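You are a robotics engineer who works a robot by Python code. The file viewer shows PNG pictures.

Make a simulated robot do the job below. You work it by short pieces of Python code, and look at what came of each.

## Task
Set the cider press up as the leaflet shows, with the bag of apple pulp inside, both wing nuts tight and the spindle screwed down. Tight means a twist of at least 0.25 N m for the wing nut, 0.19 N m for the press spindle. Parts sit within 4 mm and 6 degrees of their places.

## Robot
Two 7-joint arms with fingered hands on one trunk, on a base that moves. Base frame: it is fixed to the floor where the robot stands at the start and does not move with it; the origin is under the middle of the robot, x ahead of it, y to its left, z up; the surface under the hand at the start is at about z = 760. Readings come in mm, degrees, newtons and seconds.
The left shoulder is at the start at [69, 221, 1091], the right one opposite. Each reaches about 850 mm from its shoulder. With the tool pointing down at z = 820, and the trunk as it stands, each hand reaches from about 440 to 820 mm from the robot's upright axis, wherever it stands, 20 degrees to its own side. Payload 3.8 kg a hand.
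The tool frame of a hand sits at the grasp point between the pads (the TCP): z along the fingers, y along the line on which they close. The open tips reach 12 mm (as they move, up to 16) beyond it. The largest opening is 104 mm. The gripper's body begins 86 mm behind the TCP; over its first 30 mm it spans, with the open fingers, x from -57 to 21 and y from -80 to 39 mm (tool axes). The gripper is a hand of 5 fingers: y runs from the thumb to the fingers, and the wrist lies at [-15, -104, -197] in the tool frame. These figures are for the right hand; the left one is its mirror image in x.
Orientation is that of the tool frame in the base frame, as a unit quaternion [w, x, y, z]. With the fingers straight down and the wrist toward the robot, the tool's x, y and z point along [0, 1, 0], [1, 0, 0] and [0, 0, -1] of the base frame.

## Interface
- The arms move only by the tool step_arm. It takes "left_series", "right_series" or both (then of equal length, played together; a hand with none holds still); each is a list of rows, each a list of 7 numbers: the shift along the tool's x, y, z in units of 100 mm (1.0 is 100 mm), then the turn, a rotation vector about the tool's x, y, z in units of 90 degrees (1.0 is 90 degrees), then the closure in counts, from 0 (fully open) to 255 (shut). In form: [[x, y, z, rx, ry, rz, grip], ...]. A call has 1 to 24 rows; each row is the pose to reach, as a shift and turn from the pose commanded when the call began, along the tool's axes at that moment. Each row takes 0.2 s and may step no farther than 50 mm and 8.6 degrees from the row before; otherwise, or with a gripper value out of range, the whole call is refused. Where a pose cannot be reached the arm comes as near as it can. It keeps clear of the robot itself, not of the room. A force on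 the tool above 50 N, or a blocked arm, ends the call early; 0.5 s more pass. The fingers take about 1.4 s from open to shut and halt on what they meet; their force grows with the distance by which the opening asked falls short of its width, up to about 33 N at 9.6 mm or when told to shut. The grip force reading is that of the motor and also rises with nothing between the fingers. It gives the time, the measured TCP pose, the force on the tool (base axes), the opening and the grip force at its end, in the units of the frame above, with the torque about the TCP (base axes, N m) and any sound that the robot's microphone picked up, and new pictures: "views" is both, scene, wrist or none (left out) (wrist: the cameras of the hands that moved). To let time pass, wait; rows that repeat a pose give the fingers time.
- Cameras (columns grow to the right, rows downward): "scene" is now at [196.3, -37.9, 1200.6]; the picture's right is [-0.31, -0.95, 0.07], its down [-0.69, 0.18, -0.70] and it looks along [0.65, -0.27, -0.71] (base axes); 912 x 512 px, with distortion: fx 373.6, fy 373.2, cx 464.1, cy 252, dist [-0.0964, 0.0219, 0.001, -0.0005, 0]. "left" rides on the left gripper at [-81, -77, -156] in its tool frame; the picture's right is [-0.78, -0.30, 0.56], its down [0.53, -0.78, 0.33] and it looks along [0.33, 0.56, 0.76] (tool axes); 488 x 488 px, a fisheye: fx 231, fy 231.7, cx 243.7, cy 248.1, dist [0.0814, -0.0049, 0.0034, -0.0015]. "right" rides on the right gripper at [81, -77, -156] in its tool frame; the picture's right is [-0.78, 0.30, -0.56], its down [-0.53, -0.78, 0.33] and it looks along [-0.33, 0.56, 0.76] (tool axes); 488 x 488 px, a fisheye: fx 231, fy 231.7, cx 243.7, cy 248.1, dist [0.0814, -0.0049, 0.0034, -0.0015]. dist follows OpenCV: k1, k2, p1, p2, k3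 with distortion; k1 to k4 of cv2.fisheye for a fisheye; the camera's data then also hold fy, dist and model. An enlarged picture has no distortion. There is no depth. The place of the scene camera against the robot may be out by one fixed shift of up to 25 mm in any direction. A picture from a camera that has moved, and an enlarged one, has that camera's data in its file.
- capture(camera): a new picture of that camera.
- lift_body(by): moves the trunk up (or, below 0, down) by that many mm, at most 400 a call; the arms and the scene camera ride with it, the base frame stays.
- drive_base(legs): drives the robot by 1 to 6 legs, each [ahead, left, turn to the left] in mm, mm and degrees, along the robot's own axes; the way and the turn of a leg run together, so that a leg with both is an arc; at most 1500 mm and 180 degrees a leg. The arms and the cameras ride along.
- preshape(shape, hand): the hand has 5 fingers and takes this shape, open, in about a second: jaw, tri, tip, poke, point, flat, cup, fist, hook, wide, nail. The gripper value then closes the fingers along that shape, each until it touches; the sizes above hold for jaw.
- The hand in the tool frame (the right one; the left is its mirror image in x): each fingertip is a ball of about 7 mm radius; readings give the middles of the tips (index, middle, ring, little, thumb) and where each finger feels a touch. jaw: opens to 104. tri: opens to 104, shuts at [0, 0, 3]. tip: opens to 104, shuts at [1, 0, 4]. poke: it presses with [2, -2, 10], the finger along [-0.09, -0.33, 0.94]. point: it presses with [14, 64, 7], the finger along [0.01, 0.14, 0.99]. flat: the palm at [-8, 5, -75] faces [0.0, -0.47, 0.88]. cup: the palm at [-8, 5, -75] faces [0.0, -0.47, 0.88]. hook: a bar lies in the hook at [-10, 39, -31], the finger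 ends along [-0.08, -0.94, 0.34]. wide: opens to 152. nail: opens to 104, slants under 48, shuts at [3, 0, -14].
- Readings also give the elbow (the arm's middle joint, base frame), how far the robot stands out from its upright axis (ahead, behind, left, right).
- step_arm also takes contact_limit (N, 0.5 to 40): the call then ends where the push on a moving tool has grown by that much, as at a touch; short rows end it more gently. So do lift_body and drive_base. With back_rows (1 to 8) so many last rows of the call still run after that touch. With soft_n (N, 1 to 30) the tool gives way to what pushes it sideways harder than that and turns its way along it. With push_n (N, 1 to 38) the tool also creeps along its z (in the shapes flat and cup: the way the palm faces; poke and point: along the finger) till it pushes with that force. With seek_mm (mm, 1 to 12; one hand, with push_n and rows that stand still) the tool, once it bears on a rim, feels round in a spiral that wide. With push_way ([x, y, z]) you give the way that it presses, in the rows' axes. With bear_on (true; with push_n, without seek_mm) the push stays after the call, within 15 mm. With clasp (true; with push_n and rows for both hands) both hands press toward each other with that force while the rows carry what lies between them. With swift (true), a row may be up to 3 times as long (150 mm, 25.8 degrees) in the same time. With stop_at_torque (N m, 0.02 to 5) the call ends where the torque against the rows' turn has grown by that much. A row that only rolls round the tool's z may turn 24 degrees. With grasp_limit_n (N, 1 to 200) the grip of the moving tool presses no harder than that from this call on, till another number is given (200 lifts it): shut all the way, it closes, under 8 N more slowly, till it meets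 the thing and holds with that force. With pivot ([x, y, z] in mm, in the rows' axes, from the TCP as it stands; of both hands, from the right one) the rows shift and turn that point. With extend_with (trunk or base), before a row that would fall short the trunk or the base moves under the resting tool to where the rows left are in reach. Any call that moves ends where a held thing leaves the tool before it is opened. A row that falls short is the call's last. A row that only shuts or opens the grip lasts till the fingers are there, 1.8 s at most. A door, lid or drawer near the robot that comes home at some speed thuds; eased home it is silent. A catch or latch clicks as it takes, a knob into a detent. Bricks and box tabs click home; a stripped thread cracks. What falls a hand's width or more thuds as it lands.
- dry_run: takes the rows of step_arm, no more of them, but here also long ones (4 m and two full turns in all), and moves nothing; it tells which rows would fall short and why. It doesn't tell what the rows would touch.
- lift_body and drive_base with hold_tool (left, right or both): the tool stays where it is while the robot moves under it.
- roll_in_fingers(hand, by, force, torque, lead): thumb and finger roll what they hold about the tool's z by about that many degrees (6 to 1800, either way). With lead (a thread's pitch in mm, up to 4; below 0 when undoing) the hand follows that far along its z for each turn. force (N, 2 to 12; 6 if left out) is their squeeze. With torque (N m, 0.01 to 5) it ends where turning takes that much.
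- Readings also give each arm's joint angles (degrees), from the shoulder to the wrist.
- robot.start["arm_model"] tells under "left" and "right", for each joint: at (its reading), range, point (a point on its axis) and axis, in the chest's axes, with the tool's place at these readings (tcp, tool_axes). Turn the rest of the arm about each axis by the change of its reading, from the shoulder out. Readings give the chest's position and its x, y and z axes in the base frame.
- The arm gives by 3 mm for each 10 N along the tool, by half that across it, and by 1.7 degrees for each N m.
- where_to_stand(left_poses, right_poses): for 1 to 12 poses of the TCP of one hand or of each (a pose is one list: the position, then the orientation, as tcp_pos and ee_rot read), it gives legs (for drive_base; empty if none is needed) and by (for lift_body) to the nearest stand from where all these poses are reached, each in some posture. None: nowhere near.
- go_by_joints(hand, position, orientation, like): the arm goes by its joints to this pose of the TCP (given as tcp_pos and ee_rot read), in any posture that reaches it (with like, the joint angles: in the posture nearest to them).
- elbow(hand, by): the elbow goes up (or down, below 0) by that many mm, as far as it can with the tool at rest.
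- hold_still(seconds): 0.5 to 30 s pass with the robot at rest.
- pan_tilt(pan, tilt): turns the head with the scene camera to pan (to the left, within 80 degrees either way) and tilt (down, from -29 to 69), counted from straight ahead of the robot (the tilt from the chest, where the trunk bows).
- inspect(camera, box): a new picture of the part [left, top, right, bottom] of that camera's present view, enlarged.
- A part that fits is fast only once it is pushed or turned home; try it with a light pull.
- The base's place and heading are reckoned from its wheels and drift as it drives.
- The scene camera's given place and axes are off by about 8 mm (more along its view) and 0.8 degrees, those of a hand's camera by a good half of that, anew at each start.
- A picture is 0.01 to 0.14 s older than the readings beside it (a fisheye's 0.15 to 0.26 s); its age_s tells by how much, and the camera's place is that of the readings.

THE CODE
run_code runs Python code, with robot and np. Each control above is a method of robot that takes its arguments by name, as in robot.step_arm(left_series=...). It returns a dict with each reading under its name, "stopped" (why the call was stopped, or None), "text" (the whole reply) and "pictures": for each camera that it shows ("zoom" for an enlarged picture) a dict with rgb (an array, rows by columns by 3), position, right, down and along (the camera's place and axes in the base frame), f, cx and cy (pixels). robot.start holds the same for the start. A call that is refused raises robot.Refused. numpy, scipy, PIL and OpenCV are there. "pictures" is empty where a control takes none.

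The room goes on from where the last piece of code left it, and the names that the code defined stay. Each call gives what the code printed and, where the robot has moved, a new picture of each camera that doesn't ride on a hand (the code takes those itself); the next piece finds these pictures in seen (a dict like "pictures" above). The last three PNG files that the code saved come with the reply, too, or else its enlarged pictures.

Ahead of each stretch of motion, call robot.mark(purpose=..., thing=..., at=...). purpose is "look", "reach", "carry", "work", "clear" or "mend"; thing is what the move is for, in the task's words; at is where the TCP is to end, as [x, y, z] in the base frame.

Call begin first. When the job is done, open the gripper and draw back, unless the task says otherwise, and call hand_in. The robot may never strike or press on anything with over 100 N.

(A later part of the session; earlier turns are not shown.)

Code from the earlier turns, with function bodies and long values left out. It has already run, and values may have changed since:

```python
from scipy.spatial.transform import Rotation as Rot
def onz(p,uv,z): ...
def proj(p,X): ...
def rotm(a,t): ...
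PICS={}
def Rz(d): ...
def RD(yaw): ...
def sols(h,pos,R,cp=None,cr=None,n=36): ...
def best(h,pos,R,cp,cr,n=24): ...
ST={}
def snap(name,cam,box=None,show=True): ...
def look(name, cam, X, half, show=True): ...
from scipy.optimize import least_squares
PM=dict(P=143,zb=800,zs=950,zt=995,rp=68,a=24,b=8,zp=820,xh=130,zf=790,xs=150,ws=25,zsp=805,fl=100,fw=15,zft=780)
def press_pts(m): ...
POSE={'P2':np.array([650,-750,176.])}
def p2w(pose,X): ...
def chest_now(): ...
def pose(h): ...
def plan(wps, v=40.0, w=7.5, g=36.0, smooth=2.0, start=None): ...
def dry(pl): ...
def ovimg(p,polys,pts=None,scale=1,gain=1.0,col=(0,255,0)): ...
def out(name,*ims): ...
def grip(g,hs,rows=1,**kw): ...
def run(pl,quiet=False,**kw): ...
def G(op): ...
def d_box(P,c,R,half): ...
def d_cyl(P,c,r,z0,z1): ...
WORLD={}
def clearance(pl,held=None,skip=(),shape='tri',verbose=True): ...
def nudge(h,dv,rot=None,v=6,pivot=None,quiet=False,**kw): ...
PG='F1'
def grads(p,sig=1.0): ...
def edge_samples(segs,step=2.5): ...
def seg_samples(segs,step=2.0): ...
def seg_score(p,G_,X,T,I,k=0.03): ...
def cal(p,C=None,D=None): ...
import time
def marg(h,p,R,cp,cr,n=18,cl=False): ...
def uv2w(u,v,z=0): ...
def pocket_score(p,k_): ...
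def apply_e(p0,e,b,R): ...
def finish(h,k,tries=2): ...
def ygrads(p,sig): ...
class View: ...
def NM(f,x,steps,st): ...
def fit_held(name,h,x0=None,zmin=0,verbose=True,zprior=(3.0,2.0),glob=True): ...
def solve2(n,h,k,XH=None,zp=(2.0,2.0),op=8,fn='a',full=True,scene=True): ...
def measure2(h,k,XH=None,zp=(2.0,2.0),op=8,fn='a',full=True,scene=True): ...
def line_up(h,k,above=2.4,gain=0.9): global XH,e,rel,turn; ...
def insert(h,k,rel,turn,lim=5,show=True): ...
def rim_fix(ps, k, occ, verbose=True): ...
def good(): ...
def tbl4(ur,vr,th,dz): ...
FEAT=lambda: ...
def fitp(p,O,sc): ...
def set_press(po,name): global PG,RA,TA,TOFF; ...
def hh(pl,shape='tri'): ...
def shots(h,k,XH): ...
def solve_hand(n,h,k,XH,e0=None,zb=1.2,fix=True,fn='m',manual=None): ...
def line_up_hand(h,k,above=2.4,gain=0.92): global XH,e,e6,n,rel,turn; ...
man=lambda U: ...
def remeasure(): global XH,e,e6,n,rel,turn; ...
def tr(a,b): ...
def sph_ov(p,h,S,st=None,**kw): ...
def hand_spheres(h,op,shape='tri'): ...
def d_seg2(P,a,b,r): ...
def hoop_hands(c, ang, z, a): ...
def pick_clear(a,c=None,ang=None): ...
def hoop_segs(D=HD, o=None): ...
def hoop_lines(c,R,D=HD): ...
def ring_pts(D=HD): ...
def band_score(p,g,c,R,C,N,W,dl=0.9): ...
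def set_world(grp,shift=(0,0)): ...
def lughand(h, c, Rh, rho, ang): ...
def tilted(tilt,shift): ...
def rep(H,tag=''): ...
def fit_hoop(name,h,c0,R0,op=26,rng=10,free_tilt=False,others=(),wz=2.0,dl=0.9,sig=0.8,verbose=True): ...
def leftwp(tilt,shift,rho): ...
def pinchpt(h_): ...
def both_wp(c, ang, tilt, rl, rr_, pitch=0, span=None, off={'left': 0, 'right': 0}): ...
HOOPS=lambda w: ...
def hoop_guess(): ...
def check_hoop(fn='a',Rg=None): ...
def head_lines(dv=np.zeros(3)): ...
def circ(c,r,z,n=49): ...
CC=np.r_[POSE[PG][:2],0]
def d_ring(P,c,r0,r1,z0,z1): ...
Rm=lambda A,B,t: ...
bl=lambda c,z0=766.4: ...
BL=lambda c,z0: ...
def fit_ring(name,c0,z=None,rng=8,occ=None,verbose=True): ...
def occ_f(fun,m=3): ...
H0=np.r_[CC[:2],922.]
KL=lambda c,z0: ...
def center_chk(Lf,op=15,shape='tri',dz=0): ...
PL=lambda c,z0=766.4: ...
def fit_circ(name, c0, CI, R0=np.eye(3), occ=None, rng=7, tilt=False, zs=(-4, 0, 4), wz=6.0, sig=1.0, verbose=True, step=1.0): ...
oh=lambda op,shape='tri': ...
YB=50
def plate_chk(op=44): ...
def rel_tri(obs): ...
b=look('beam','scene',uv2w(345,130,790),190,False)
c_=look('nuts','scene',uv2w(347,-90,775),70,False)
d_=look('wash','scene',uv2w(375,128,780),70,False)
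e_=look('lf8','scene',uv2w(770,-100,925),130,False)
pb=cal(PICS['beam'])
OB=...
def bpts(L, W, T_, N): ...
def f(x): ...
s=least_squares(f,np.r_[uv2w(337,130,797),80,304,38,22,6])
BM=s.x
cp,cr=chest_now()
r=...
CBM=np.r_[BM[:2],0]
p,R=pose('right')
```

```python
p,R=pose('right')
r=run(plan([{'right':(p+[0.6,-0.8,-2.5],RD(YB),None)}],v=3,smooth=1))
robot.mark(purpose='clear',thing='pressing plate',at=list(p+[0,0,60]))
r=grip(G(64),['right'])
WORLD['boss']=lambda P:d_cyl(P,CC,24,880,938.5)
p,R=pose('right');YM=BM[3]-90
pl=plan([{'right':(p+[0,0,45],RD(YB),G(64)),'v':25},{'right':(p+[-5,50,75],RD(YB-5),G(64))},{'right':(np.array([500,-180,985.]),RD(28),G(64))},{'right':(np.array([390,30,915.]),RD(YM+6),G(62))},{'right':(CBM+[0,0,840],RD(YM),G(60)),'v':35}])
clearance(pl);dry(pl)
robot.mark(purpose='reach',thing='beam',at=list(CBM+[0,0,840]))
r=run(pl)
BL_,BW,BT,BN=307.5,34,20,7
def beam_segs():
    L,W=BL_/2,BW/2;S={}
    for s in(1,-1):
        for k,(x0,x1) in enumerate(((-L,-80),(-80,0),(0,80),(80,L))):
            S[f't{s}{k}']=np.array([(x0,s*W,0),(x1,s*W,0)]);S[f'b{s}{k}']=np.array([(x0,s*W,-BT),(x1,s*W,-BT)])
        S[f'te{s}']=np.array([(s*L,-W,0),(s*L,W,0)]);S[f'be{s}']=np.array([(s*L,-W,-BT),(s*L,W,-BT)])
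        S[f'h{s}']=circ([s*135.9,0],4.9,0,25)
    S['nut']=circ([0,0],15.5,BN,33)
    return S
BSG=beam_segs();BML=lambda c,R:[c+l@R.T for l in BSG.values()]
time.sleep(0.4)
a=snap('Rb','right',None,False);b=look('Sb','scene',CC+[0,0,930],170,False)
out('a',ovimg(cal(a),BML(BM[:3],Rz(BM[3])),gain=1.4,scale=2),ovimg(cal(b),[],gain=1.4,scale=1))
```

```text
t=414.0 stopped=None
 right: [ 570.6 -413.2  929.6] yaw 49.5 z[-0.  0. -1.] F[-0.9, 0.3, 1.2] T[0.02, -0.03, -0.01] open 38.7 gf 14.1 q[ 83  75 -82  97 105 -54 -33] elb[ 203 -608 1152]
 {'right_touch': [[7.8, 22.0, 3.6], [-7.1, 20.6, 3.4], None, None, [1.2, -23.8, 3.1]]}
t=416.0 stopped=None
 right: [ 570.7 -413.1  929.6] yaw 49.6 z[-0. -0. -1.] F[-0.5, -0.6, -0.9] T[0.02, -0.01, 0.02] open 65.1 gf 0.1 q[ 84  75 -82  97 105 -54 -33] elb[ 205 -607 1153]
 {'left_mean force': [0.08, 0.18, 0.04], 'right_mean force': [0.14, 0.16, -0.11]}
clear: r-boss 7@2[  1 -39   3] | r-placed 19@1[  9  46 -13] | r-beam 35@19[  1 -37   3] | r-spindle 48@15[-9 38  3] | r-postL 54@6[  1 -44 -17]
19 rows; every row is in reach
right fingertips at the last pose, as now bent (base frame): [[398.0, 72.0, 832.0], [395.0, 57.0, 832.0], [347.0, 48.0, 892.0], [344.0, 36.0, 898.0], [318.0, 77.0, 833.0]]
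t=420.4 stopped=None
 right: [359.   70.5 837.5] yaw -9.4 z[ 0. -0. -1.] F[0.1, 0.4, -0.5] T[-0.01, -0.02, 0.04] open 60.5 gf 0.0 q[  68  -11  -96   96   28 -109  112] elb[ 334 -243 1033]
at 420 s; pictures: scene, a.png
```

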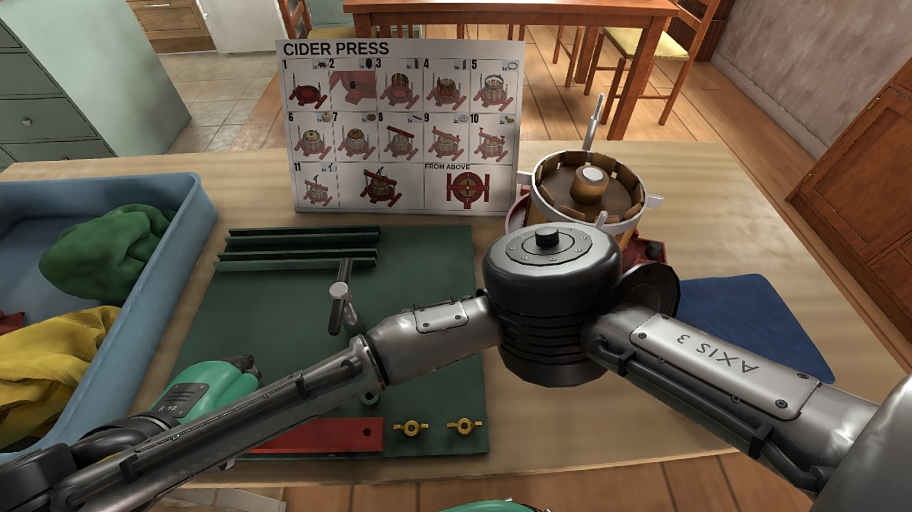

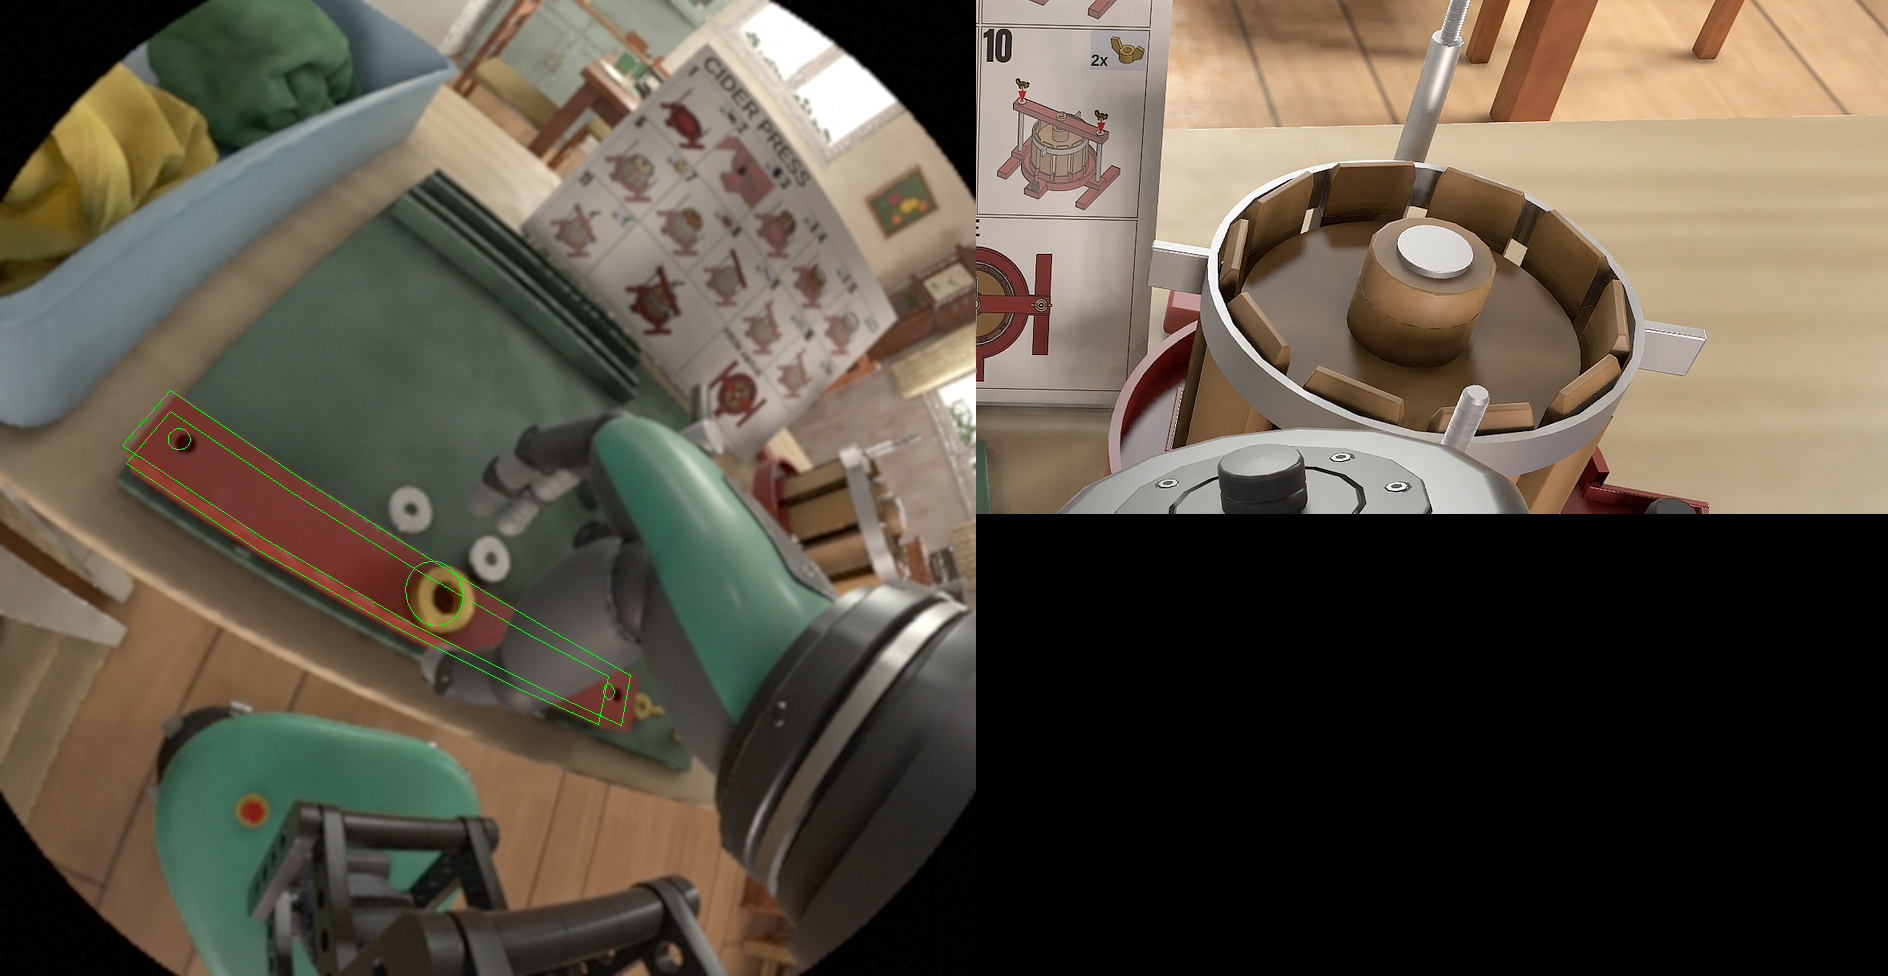

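```python
PP=press_pts(PM);TL_,TR_=p2w(POSE[PG],np.array([PP['topL'],PP['topR']]));print(TL_,TR_)
a1=look('pL','scene',TL_-[0,0,10],38,False);a2=look('pR','scene',TR_-[0,0,20],62,False);ref0=look('ref0','scene',CC+[0,0,970],190,False)
stud=lambda c:[circ(c,3.2,c[2],25),circ(c,4,c[2]-1,25),circ(c,7,c[2]-42.5,25)]
out('b',ovimg(cal(a1),stud(TL_),gain=1.2),ovimg(cal(a2),stud(TR_),gain=1.2))
def fit_model(name,segs,c0,R0,dof=(0,1,2,5),occ=None,rng=6,sig=1.0,pri=(8,8,6,3,3,5),verbose=True,zs=(-4,0,4),step=1.5,shift=None):
    names=[name] if isinstance(name,str) else name;V=[]
    for nm in names:
        p=cal(PICS[nm])
        if shift is not None and nm in shift: p=dict(p);p['position']=p['position']+shift[nm]
        sg=segs(p) if callable(segs) else segs
        P,T,I=seg_samples(sg,2.0);X=c0+P@R0.T;uv=proj(p,X);H_,W_=p['rgb'].shape[:2];ok=(uv[:,0]>6)&(uv[:,0]<W_-6)&(uv[:,1]>6)&(uv[:,1]<H_-6)
        if occ is not None: ok&=occ(p,X)
        V.append((p,[grads(p,2.2*sig),grads(p,sig)],P[ok],T[ok],I[ok]))
    dof=list(dof);pri=np.array(pri,float)
    def ps(y):
        x=np.zeros(6);x[dof]=y;return c0+x[:3],R0@Rot.from_rotvec(np.radians(x[3:])).as_matrix()
    def f(y,k):
        c,R=ps(y);return -np.mean([seg_score(p,Gs[k],c+P@R.T,T@R.T,I,k=0.03 if k else 0.015) for p,Gs,P,T,I in V if len(P)])+0.005*((y/pri[dof])**2).sum()
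    gr=np.arange(-rng,rng+.1,step);L=[]
    for a in gr:
        for b in gr:
            for z in(zs if 2 in dof else (0,)):
                y=np.array([a,b,z,0,0,0.])[dof];L.append((f(y,0),tuple(y)))
    res=[]
    for l in sorted(L)[:3]:
        y=np.array(l[1])
        for k,st_ in((0,1.),(1,0.5),(1,0.25)): s=NM(lambda y:f(y,k),y,np.array([1,1,1.5,1,.6,.6])[dof],st_);y=s.x
        res.append((s.fun,y))
    f_,y=min(res,key=lambda a:a[0])
    if verbose: print(name,'fit',np.round(y,2),'->',np.round(ps(y)[0],1),'score %.2f'%-f_,[len(v[2]) for v in V])
    return ps(y)
def beam_vis(c,R):
    def sg(p):
        v=(p['position']-c)@R;s=1 if v[1]>0 else -1
        return [l for k,l in BSG.items() if k[0] in 'thn' or k.startswith(f'b{s}') or (k=='be1' and v[0]>BL_/2) or (k=='be-1' and v[0]<-BL_/2)]
    return sg
a=snap('Rb','right',[40,160,340,400],False)
cB,RB=fit_model('Rb',beam_vis(BM[:3],Rz(BM[3])),BM[:3],Rz(BM[3]),occ=oh(60))
out('a',ovimg(cal(a),BML(cB,RB),gain=1.4,scale=2.5))
```

```text
[ 449.23 -355.46  990.34] [ 694.11 -473.59  990.34]
Traceback (most recent call last):
  File "code254", line 38, in <module>
    cB,RB=fit_model('Rb',beam_vis(BM[:3],Rz(BM[3])),BM[:3],Rz(BM[3]),occ=oh(60))
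          ~~~~~~~~~^^^^^^^^^^^^^^^^^^^^^^^^^^^^^^^^^^^^^^^^^^^^^^^^^^^^^^^^^^^^^
  File "code254", line 11, in fit_model
    P,T,I=seg_samples(sg,2.0);X=c0+P@R0.T;uv=proj(p,X);H_,W_=p['rgb'].shape[:2];ok=(uv[:,0]>6)&(uv[:,0]<W_-6)&(uv[:,1]>6)&(uv[:,1]<H_-6)
          ~~~~~~~~~~~^^^^^^^^
  File "code97", line 8, in seg_samples
    a,t=edge_samples([sg],step);P.append(a);T.append(t);I.append(np.full(len(a),i))
        ~~~~~~~~~~~~^^^^^^^^^^^
  File "code96", line 9, in edge_samples
    for a,b in segs:
        ^^^
ValueError: too many values to unpack (expected 2)
at 420 s; pictures: b.png
```

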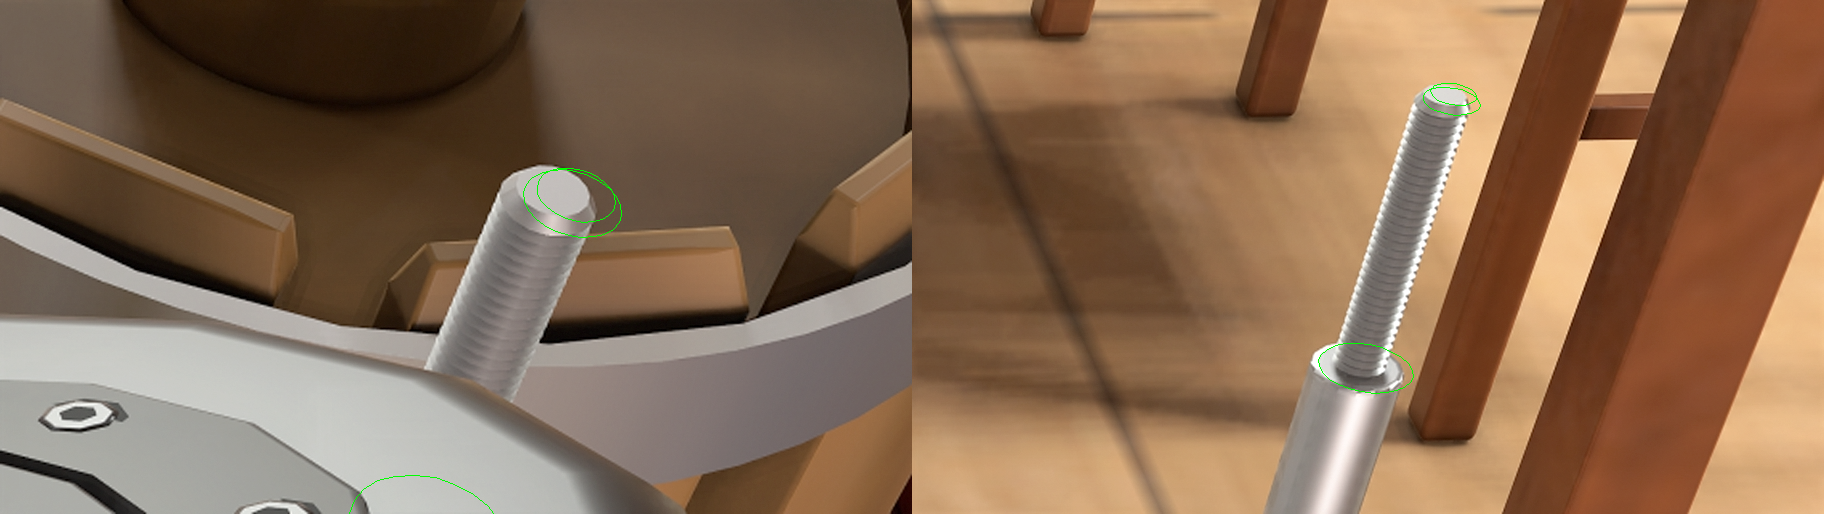

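```python
def seg_samples(segs,step=2.0):
    P=[];T=[];I=[]
    for i,sg in enumerate(segs):
        sg=np.array(sg,float)
        if len(sg)==2: a,t=edge_samples([sg],step)
        else: a=(sg[1:]+sg[:-1])/2;t=np.diff(sg,axis=0);t/=np.linalg.norm(t,axis=1,keepdims=True)
        P.append(a);T.append(t);I.append(np.full(len(a),i))
    return np.concatenate(P),np.concatenate(T),np.concatenate(I)
cB,RB=fit_model('Rb',beam_vis(BM[:3],Rz(BM[3])),BM[:3],Rz(BM[3]),occ=oh(60))
out('a',ovimg(cal(a),BML(cB,RB),gain=1.4,scale=2.5))
TLs=onz(cal(PICS['pL']),[554,193],990.3);TRs=onz(cal(PICS['pR']),[1442-912,97],990.3);print(TLs,TRs,np.linalg.norm(TRs-TLs),np.degrees(np.arctan2(*(TRs-TLs)[1::-1])),(TLs+TRs)/2)
```

```text
Rb fit [-2.42 -4.33  4.1  -0.04] -> [354.8  68.  800. ] score 0.78 [359]
[ 449.83 -353.76  990.3 ] [ 693.77 -471.61  990.3 ] 270.91174760859553 -25.78568438967323 [ 571.8  -412.68  990.3 ]
at 420 s; pictures: a.png
```

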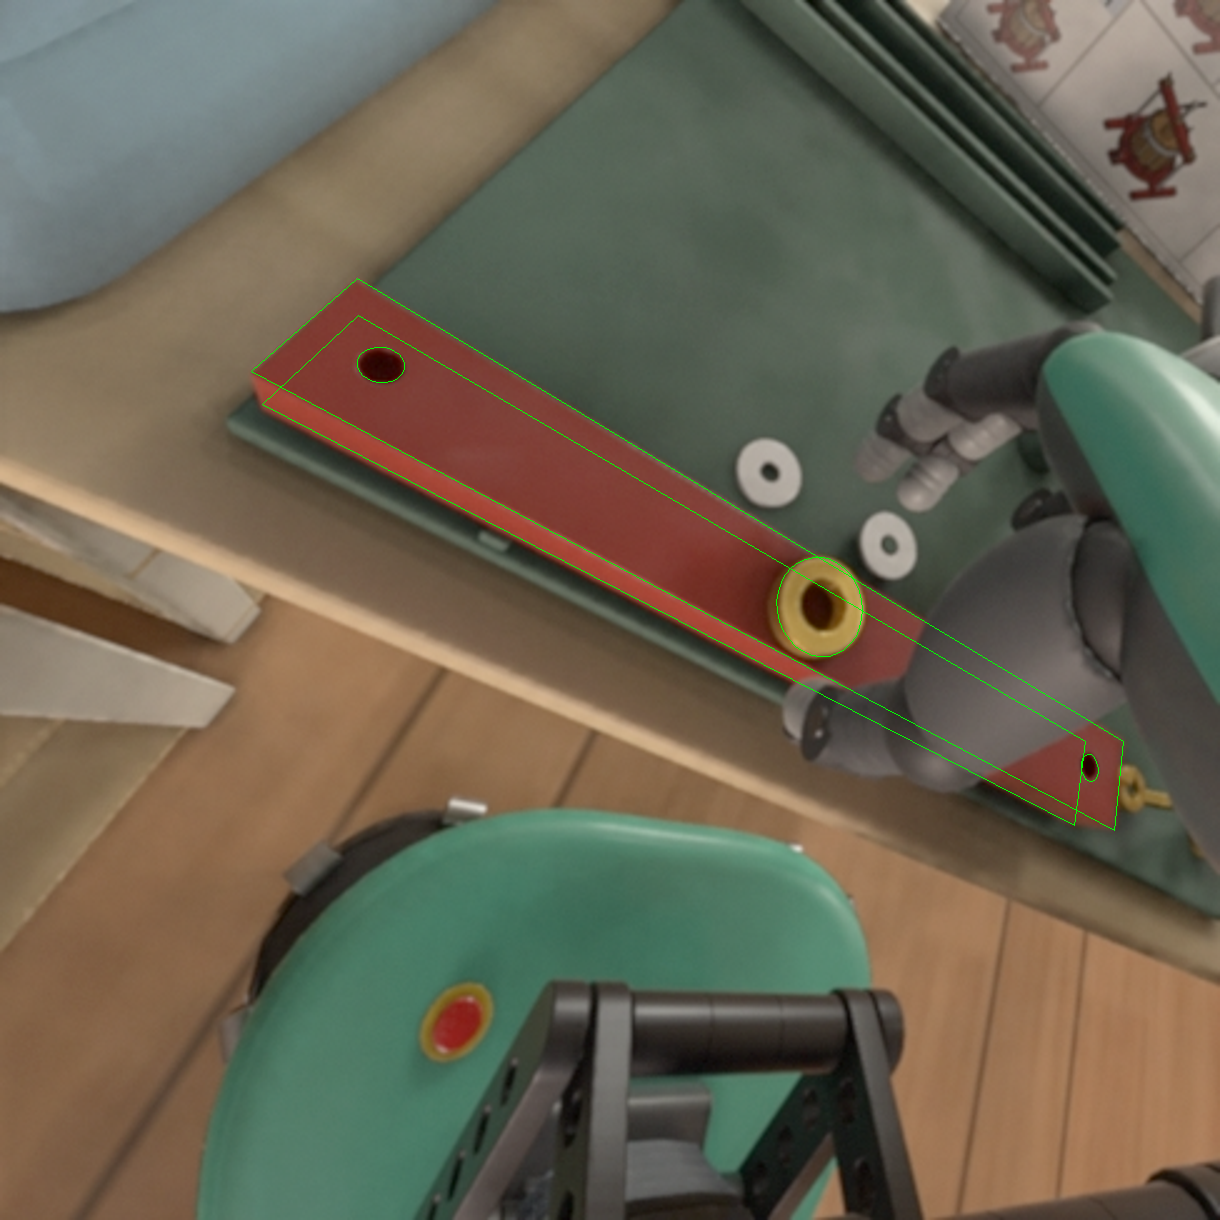

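```python
K=cB+[0,0,-5.5]
robot.mark(purpose='reach',thing='beam',at=list(K))
r=run(plan([{'right':(K+[0,0,22],RD(YM),G(56)),'v':18},{'right':(K,RD(YM),G(50)),'v':13}]))
time.sleep(0.3);a=snap('Rb','right',[40,140,360,400],False);cB,RB=fit_model('Rb',beam_vis(cB,RB),cB,RB,occ=oh(50),rng=3);p,R=pose('right');print('in tool',(cB-p)@R,RB[:,0]@R)
if np.linalg.norm((cB-p)[:2])<3:
    r=grip(255,['right'],grasp_limit_n=18);print(ST['right_fingertips'])
    robot.mark(purpose='carry',thing='beam',at=list(CC+[0,0,1010]))
    r=nudge('right',[0,0,30],v=14)
    time.sleep(0.3);p1,R1=pose('right');a=snap('Rb','right',[40,140,360,400],False);cB,RB=fit_model('Rb',beam_vis(cB,RB),cB+p1-p,RB,dof=range(6),occ=oh(34),rng=3);print('in tool',(cB-p1)@R1,R1.T@RB)
out('a',ovimg(cal(a),BML(cB,RB),gain=1.4,scale=2.5))
```

```text
t=421.7 stopped=None
 right: [354.6  69.2 792.8] yaw -9.4 z[ 0. -0. -1.] F[0.5, -0.4, -0.6] T[0.01, 0.01, 0.0] open 49.3 gf 0.0 q[  56   -9  -94   92   15 -107  106] elb[ 305 -255  985]
Rb fit [-1.83 -0.7  -0.83  0.09] -> [353.   67.3 799.2] score 0.63 [358]
in tool [-2.16 -1.3  -6.41] [ 1. -0. -0.]
t=423.2 stopped=None
 right: [354.5  67.7 792. ] yaw -9.3 z[ 0. -0. -1.] F[-0.9, -0.3, 0.4] T[-0.01, 0.0, 0.03] open 31.2 gf 17.9 q[  56   -9  -94   92   15 -107  106] elb[ 305 -255  985]
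 {'left_mean force': [0.08, -0.05, 0.11], 'right_mean force': [0.43, -0.11, 0.16], 'right_touch': [[8.8, 17.7, 3.8], [-8.6, 18.5, 4.2], None, None, [-0.4, -16.3, 2.9]]}
[[9.0, 23.2, 3.9], [-8.6, 22.8, 3.6], [-25.0, -6.8, -58.2], [-35.7, -8.0, -64.3], [-0.1, -20.8, 3.4]]
t=424.6 stopped=None
 right: [353.9  69.6 822.9] yaw -9.3 z[ 0. -0. -1.] F[0.0, 0.3, -4.7] T[0.0, 0.04, 0.01] open 28.9 gf 18.0 q[  57  -10  -92   95   16 -111  104] elb[ 310 -253  994]
 {'right_touch': [[7.4, 17.7, 3.9], [-8.5, 18.2, 4.1], None, None, [-0.9, -15.7, 3.2]]}
Rb fit [ 1.38 -0.01 -1.07  2.38 -0.93 -0.48] -> [353.6  67.7 828.2] score 0.71 [337]
in tool [-1.92  0.06 -5.34] [[ 1.    0.01 -0.02]
 [ 0.01 -1.    0.04]
 [-0.02 -0.04 -1.  ]]
at 425 s; pictures: scene, a.png
```

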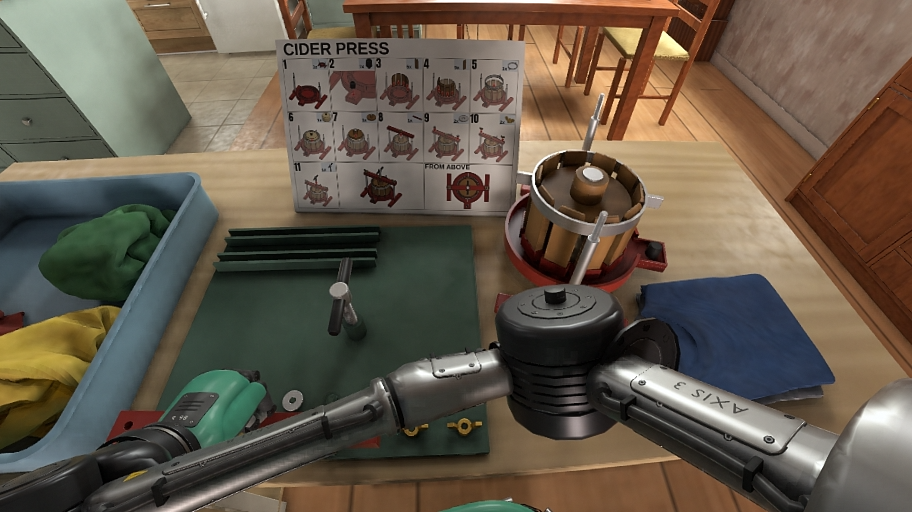

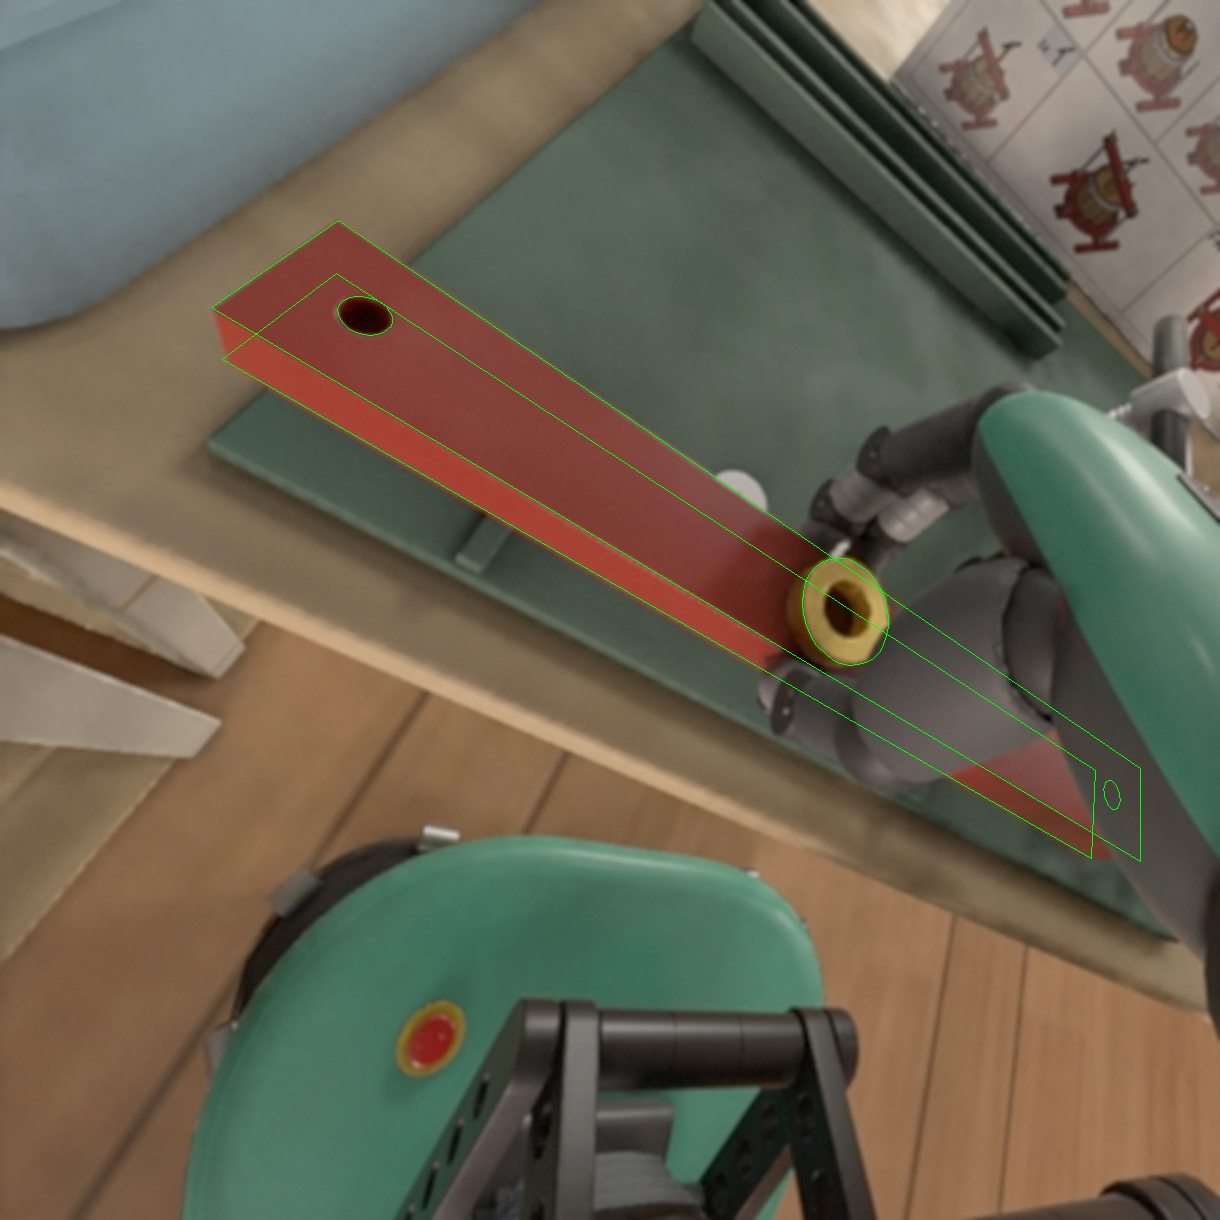

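```python
BT_=(cB-p1)@R1;BR_=R1.T@RB;AB=POSE[PG][2]+270
def beam_tool(c,R): Rt=R@BR_.T;return c-Rt@BT_,Rt
def beam_now(): p,R=pose('right');return p+R@BT_,R@BR_
T,RT_=beam_tool(np.array([569.5,-414,1018.5]),Rz(AB))
pl=plan([{'right':(np.array([378,45,900.]),RD(-1),None),'v':35},{'right':(np.array([440,-60,985.]),RD(20),None),'v':40,'w':7},{'right':(np.array([525,-270,1032.]),RD(52),None),'v':42,'w':7},{'right':(T+[-3,20,14],RT_,None),'v':40},{'right':(T,RT_,None),'v':15}],smooth=2)
BS=np.array([(x,y,5,12) for x in np.arange(-144,145,16) for y in(-7,7)]);WORLD.pop('beam',None)
clearance(pl,held=(30,BS));dry(pl);print(hh(pl))
r=run(pl)
time.sleep(0.5)
cB,RB=beam_now();nh=cB+RB@[135.9,0,0]
a=look('Rb','right',TL_+[10,0,0],70,False);b=look('Sb','scene',CC+[0,0,985],190,False)
out('a',ovimg(cal(a),BML(cB,RB)+stud(TL_),gain=1.4,scale=1.4),ovimg(cal(b),BML(cB,RB)+stud(TLs)+stud(TRs),gain=1.3,scale=1.3))
```

```text
clear: r-postL 3@19[128  -7   5] | r-postR 8@19[-144   -7    5] | r-spindle 38@4[-80   7   5] | r-tub 41@1[144   7   5] | r-leaflet 56@15[-144    7    5]
19 rows; every row is in reach
right fingertips at the last pose, as now bent (base frame): [[571.0, -390.0, 1009.0], [586.0, -397.0, 1009.0], [586.0, -432.0, 1077.0], [597.0, -438.0, 1082.0], [559.0, -433.0, 1008.0]]
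hands apart 149@2
149.12515069295986
t=428.8 stopped=None
 right: [ 568.2 -417.  1011.8] yaw 64.7 z[ 0.03  0.03 -1.  ] F[0.6, 0.7, -5.6] T[0.03, 0.01, -0.02] open 28.4 gf 17.9 q[ 71  70 -52  91 109 -75 -46] elb[ 217 -599 1136]
 {'right_touch': [[7.4, 17.7, 4.2], [-9.1, 17.6, 3.6], None, None, [0.0, -16.0, 3.0]]}
at 429 s; pictures: scene, a.png
```

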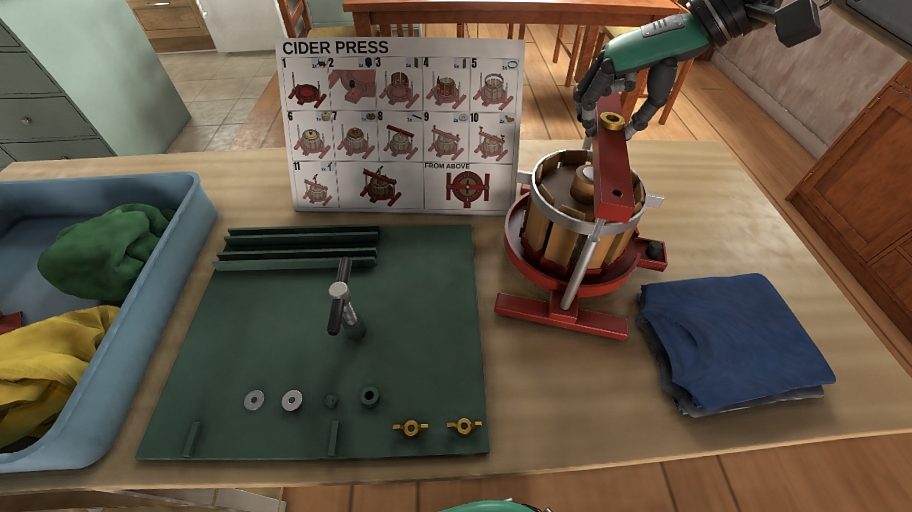

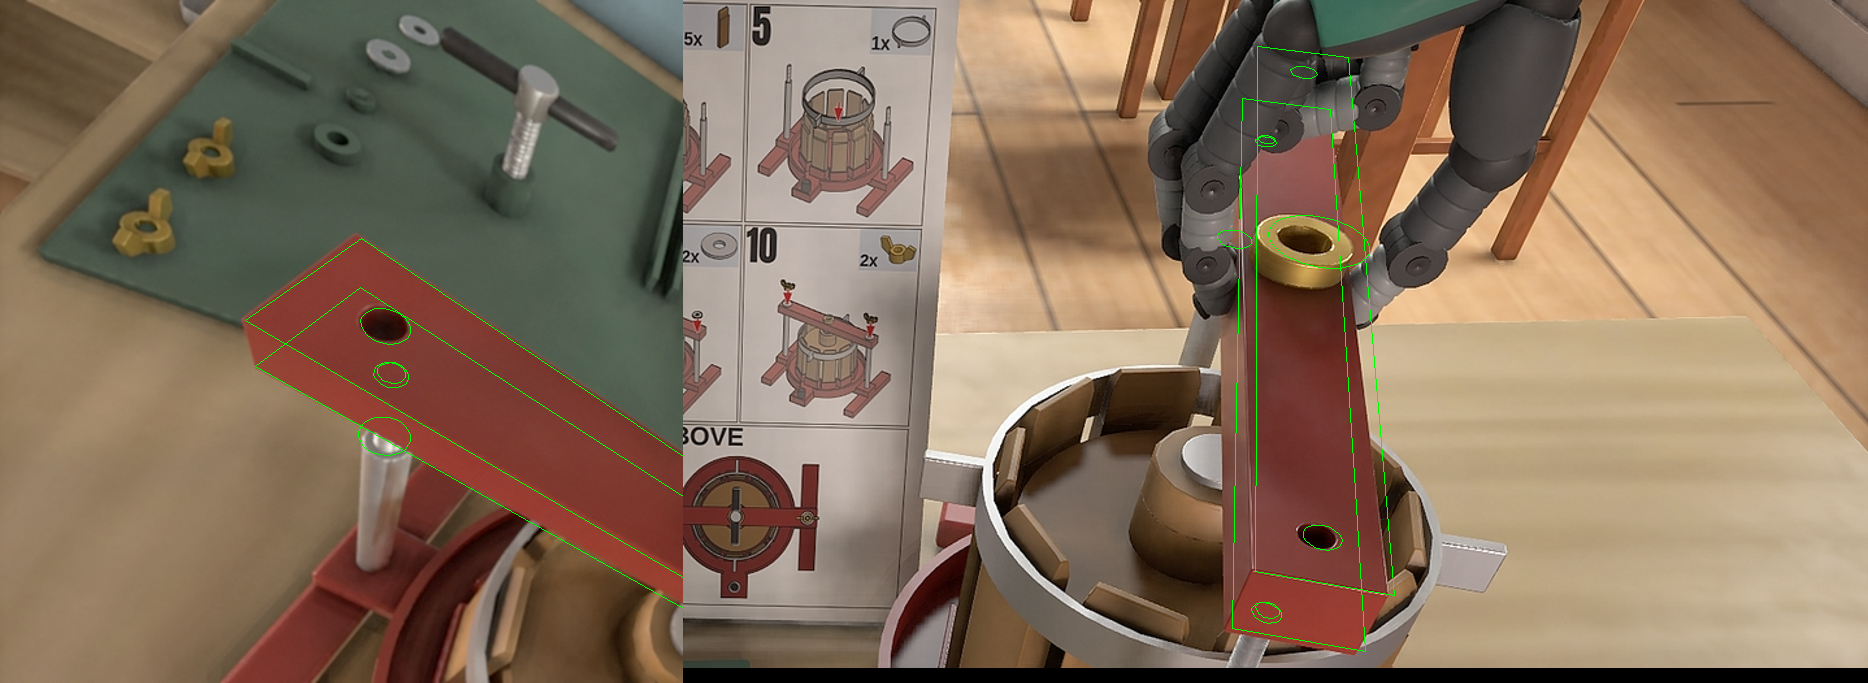

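```python
def post_segs(p,c,z0=850,studs=True,z1=986):
    v=p['position']-c;v[2]=0;v/=np.linalg.norm(v);n=np.array([-v[1],v[0],0]);c=np.r_[c[:2],0];L=[]
    for s in(1,-1):
        L.append(np.array([c+s*7*n+[0,0,z0],c+s*7*n+[0,0,946]]))
        if studs: L.append(np.array([c+s*3.8*n+[0,0,950],c+s*3.8*n+[0,0,z1]]))
    L.append(circ(c,6.6,947.8,25));return L
def occ_beam(c,R,m=1.5): return occ_f(lambda P:d_box(P,c+R@[0,0,-10],R,np.array([BL_/2,BW/2,10])),m)
def occ_fine(fun,m=1.):
    def o(p,X):
        d=p['position']-X;d/=np.linalg.norm(d,axis=1,keepdims=True);t=np.arange(3,200,2.)[:,None,None];P=X[None]+t*d[None]
        return fun(P.reshape(-1,3)).reshape(len(t),-1).min(0)>m
    return o
def occ_beam(c,R,m=1.5): return occ_fine(lambda P:d_box(P,c+R@[0,0,-10],R,np.array([BL_/2,BW/2,10])),m)
a=look('Rn','right',TL_+[5,0,-30],85,False);b=look('Sn','scene',TL_+[0,0,-12],90,False);b2=look('Sfar','scene',TR_+[0,0,-25],150,False)
a2=snap('Rb','right',[40,140,360,400],False)
out('a',ovimg(cal(a),post_segs(cal(a),TL_),gain=1.4,scale=1.5),ovimg(cal(b),post_segs(cal(b),TLs),gain=1.3,scale=1.3))
out('b',ovimg(cal(b2),post_segs(cal(b2),TRs),gain=1.3,scale=1.2),ovimg(cal(a2),post_segs(cal(a2),TR_),gain=1.3,scale=1.6))
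```

```text
at 429 s; pictures: a.png, b.png
```

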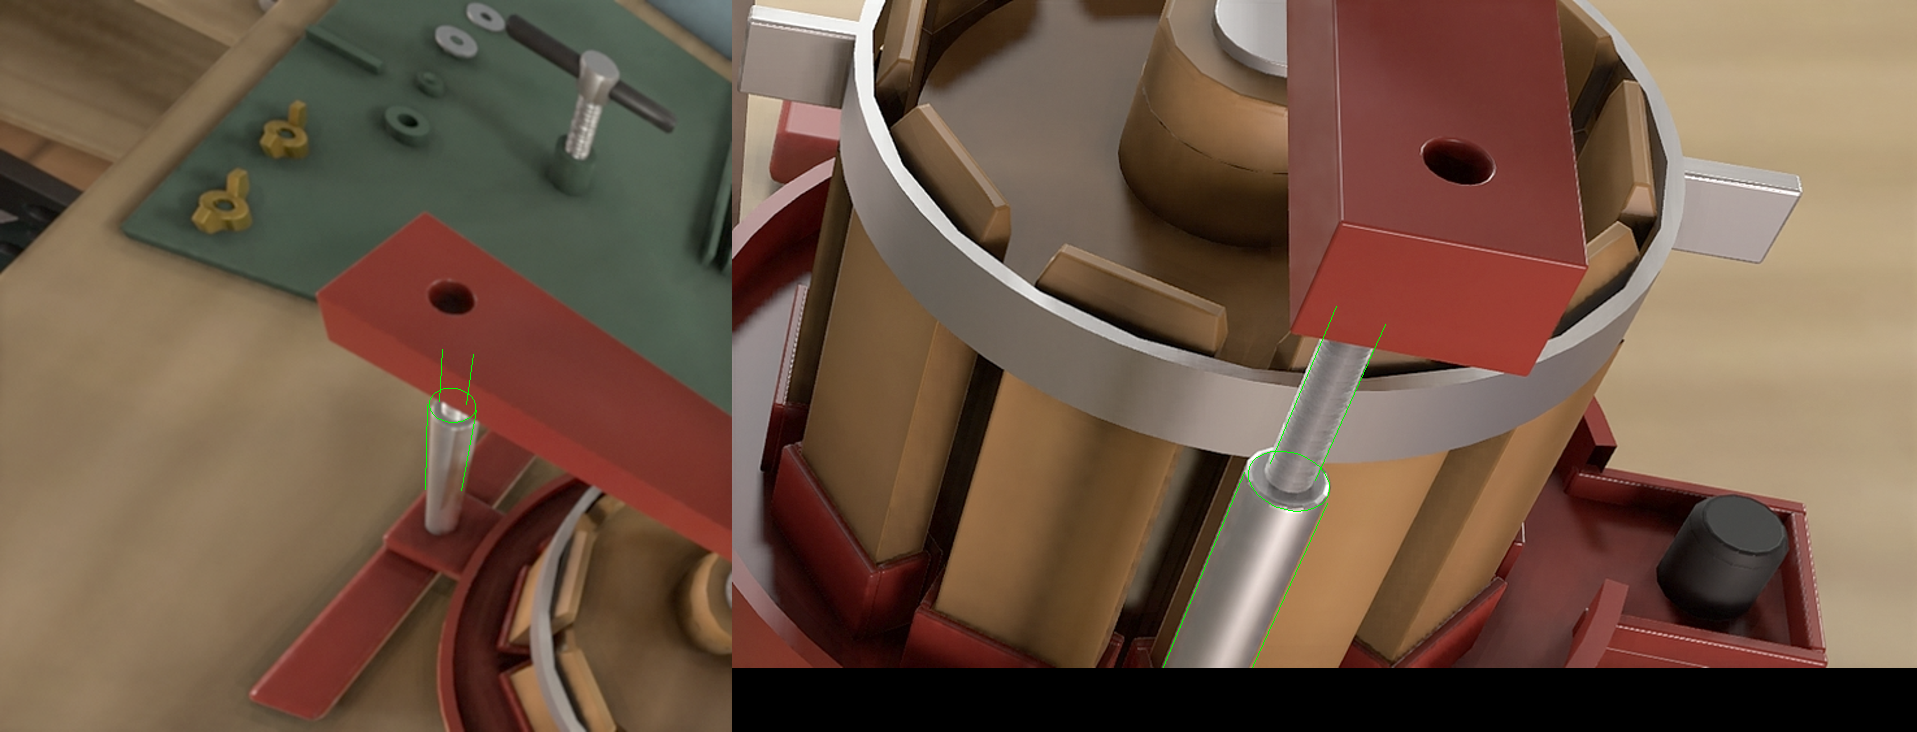

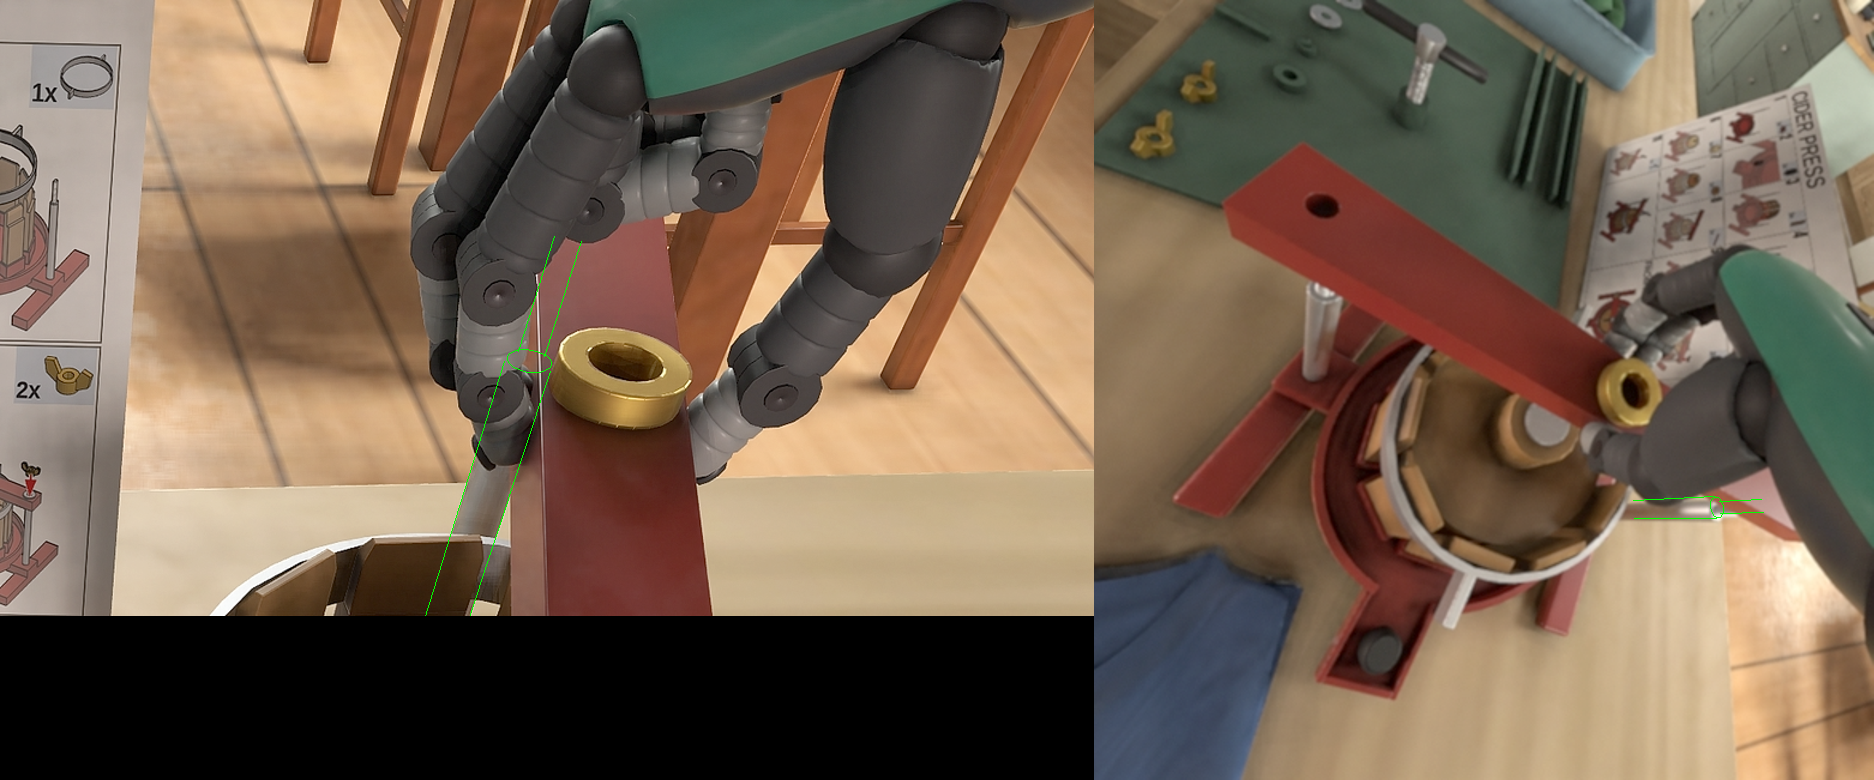

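```python
CS=(TLs+TRs)/2;AS=np.degrees(np.arctan2(*(TLs-TRs)[1::-1]));CS0=np.r_[CS[:2],0]
hS=fit_ring('ref0',H0-[0,0,3],None);print('hoop vs post middle',hS-CS)
def press_segs(p): return [l-CS0 for l in post_segs(p,TLs,815)+post_segs(p,TRs,880)]+[circ(hS-CS0,80.1,hS[2],73),circ(hS-CS0,83.7,hS[2],73)]
def beam_meas(take=True,op=30,rng=4.5,c0=None):
    time.sleep(0.3);cB,RB=beam_now()
    if take:
        look('Rn','right',TL_+[5,0,-30],85,False);look('Sn','scene',TL_+[0,0,-12],90,False);look('Sfar','scene',TR_+[0,0,-25],150,False);snap('Rb','right',[40,140,360,400],False)
    ob=occ_beam(cB,RB);ocy=occ_fine(lambda P:d_cyl(P,CS0,78,800,924),0);oc=lambda p,X:oh(op)(p,X)&ob(p,X)&(ocy(p,X)|(X[:,2]>915))
    cP,_=fit_model(['Rn','Rb'],press_segs,CS0,np.eye(3),dof=(0,1,2),occ=oc,rng=6)
    cPs,_=fit_model(['Sn','Sfar'],press_segs,CS0,np.eye(3),dof=(0,1,2),occ=oc,rng=1.5,zs=(0,),pri=(2,2,2,1,1,1))
    sh={'Rn':CS0-cP,'Rb':CS0-cP,'Sn':CS0-cPs,'Sfar':CS0-cPs}
    cR,RR_=fit_model(['Rn','Rb'],beam_vis(cB,RB),cB,RB,dof=range(6),occ=oh(op),rng=3);cR=cR+sh['Rn']
    cS,RS=fit_model(['Sn','Sfar'],beam_vis(cB,RB),cR,RR_,dof=range(6),occ=oh(op),rng=3,shift=sh,sig=1.2)
    cJ,RJ=fit_model(['Sn','Sfar','Rn','Rb'],beam_vis(cB,RB),(cS+cR)/2,RS,dof=range(6),occ=oh(op),rng=1.5,shift=sh,zs=(0,))
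    for n_,c_,R_ in(('hand',cR,RR_),('scene',cS,RS),('joint',cJ,RJ)):
        print(n_,'near',np.round((c_+R_@[135.9,0,-20]-TLs)@Rz(AS),1),'far',np.round((c_+R_@[-135.9,0,-20]-TRs)@Rz(AS),1),'rot',np.round(Rot.from_matrix(Rz(AS).T@R_).as_rotvec(degrees=True),2))
    ims=[]
    for nm,sc in(('Rn',1.3),('Sn',1.),('Sfar',1.),('Rb',1.3)):
        p=dict(cal(PICS[nm]));p['position']=p['position']+sh[nm];ims.append(ovimg(p,BML(cJ,RJ)+[l+CS0 for l in press_segs(p)],gain=1.3,scale=sc))
    out('a',ims[0],ims[1]);out('b',ims[2],ims[3])
    return cJ,RJ,(cR,RR_),(cS,RS)
M=beam_meas(False)
```

```text
ref0 ring [-0.2  1.9  0.9] score 0.59 106
hoop vs post middle [ -0.3    0.01 -70.43]
['Rn', 'Rb'] fit [ 0.06 -0.16  8.64] -> [ 571.9 -412.8    8.6] score 0.79 [152, 200]
['Sn', 'Sfar'] fit [ 1.13 -0.38 -1.02] -> [ 572.9 -413.1   -1. ] score 0.76 [179, 57]
['Rn', 'Rb'] fit [ 0.83  2.56 -1.53 -0.05 -1.27  1.37] -> [ 570.6 -415.4 1015.6] score 0.73 [194, 326]
['Sn', 'Sfar'] fit [-5.81  4.91 10.97 -2.02 -0.74 -0.72] -> [ 564.8 -410.3 1018. ] score 0.64 [166, 157]
['Sn', 'Sfar', 'Rn', 'Rb'] fit [-4.03  2.39  4.35 -0.47 -0.8  -0.35] -> [ 563.6 -410.4 1016.8] score 0.48 [158, 170, 194, 302]
hand near [0.9 5.9 0.3] far [ 0.2 -0.3 -6.9] rot [ 0.01 -1.53  1.31]
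scene near [ 8.5  1.7 13.1] far [ 7.8 -1.2  2.3] rot [-2.   -2.29  0.56]
joint near [ 9.7  1.3 13.9] far [ 9.2 -0.  -0.8] rot [-2.45 -3.1   0.21]
at 429 s; pictures: a.png, b.png
```

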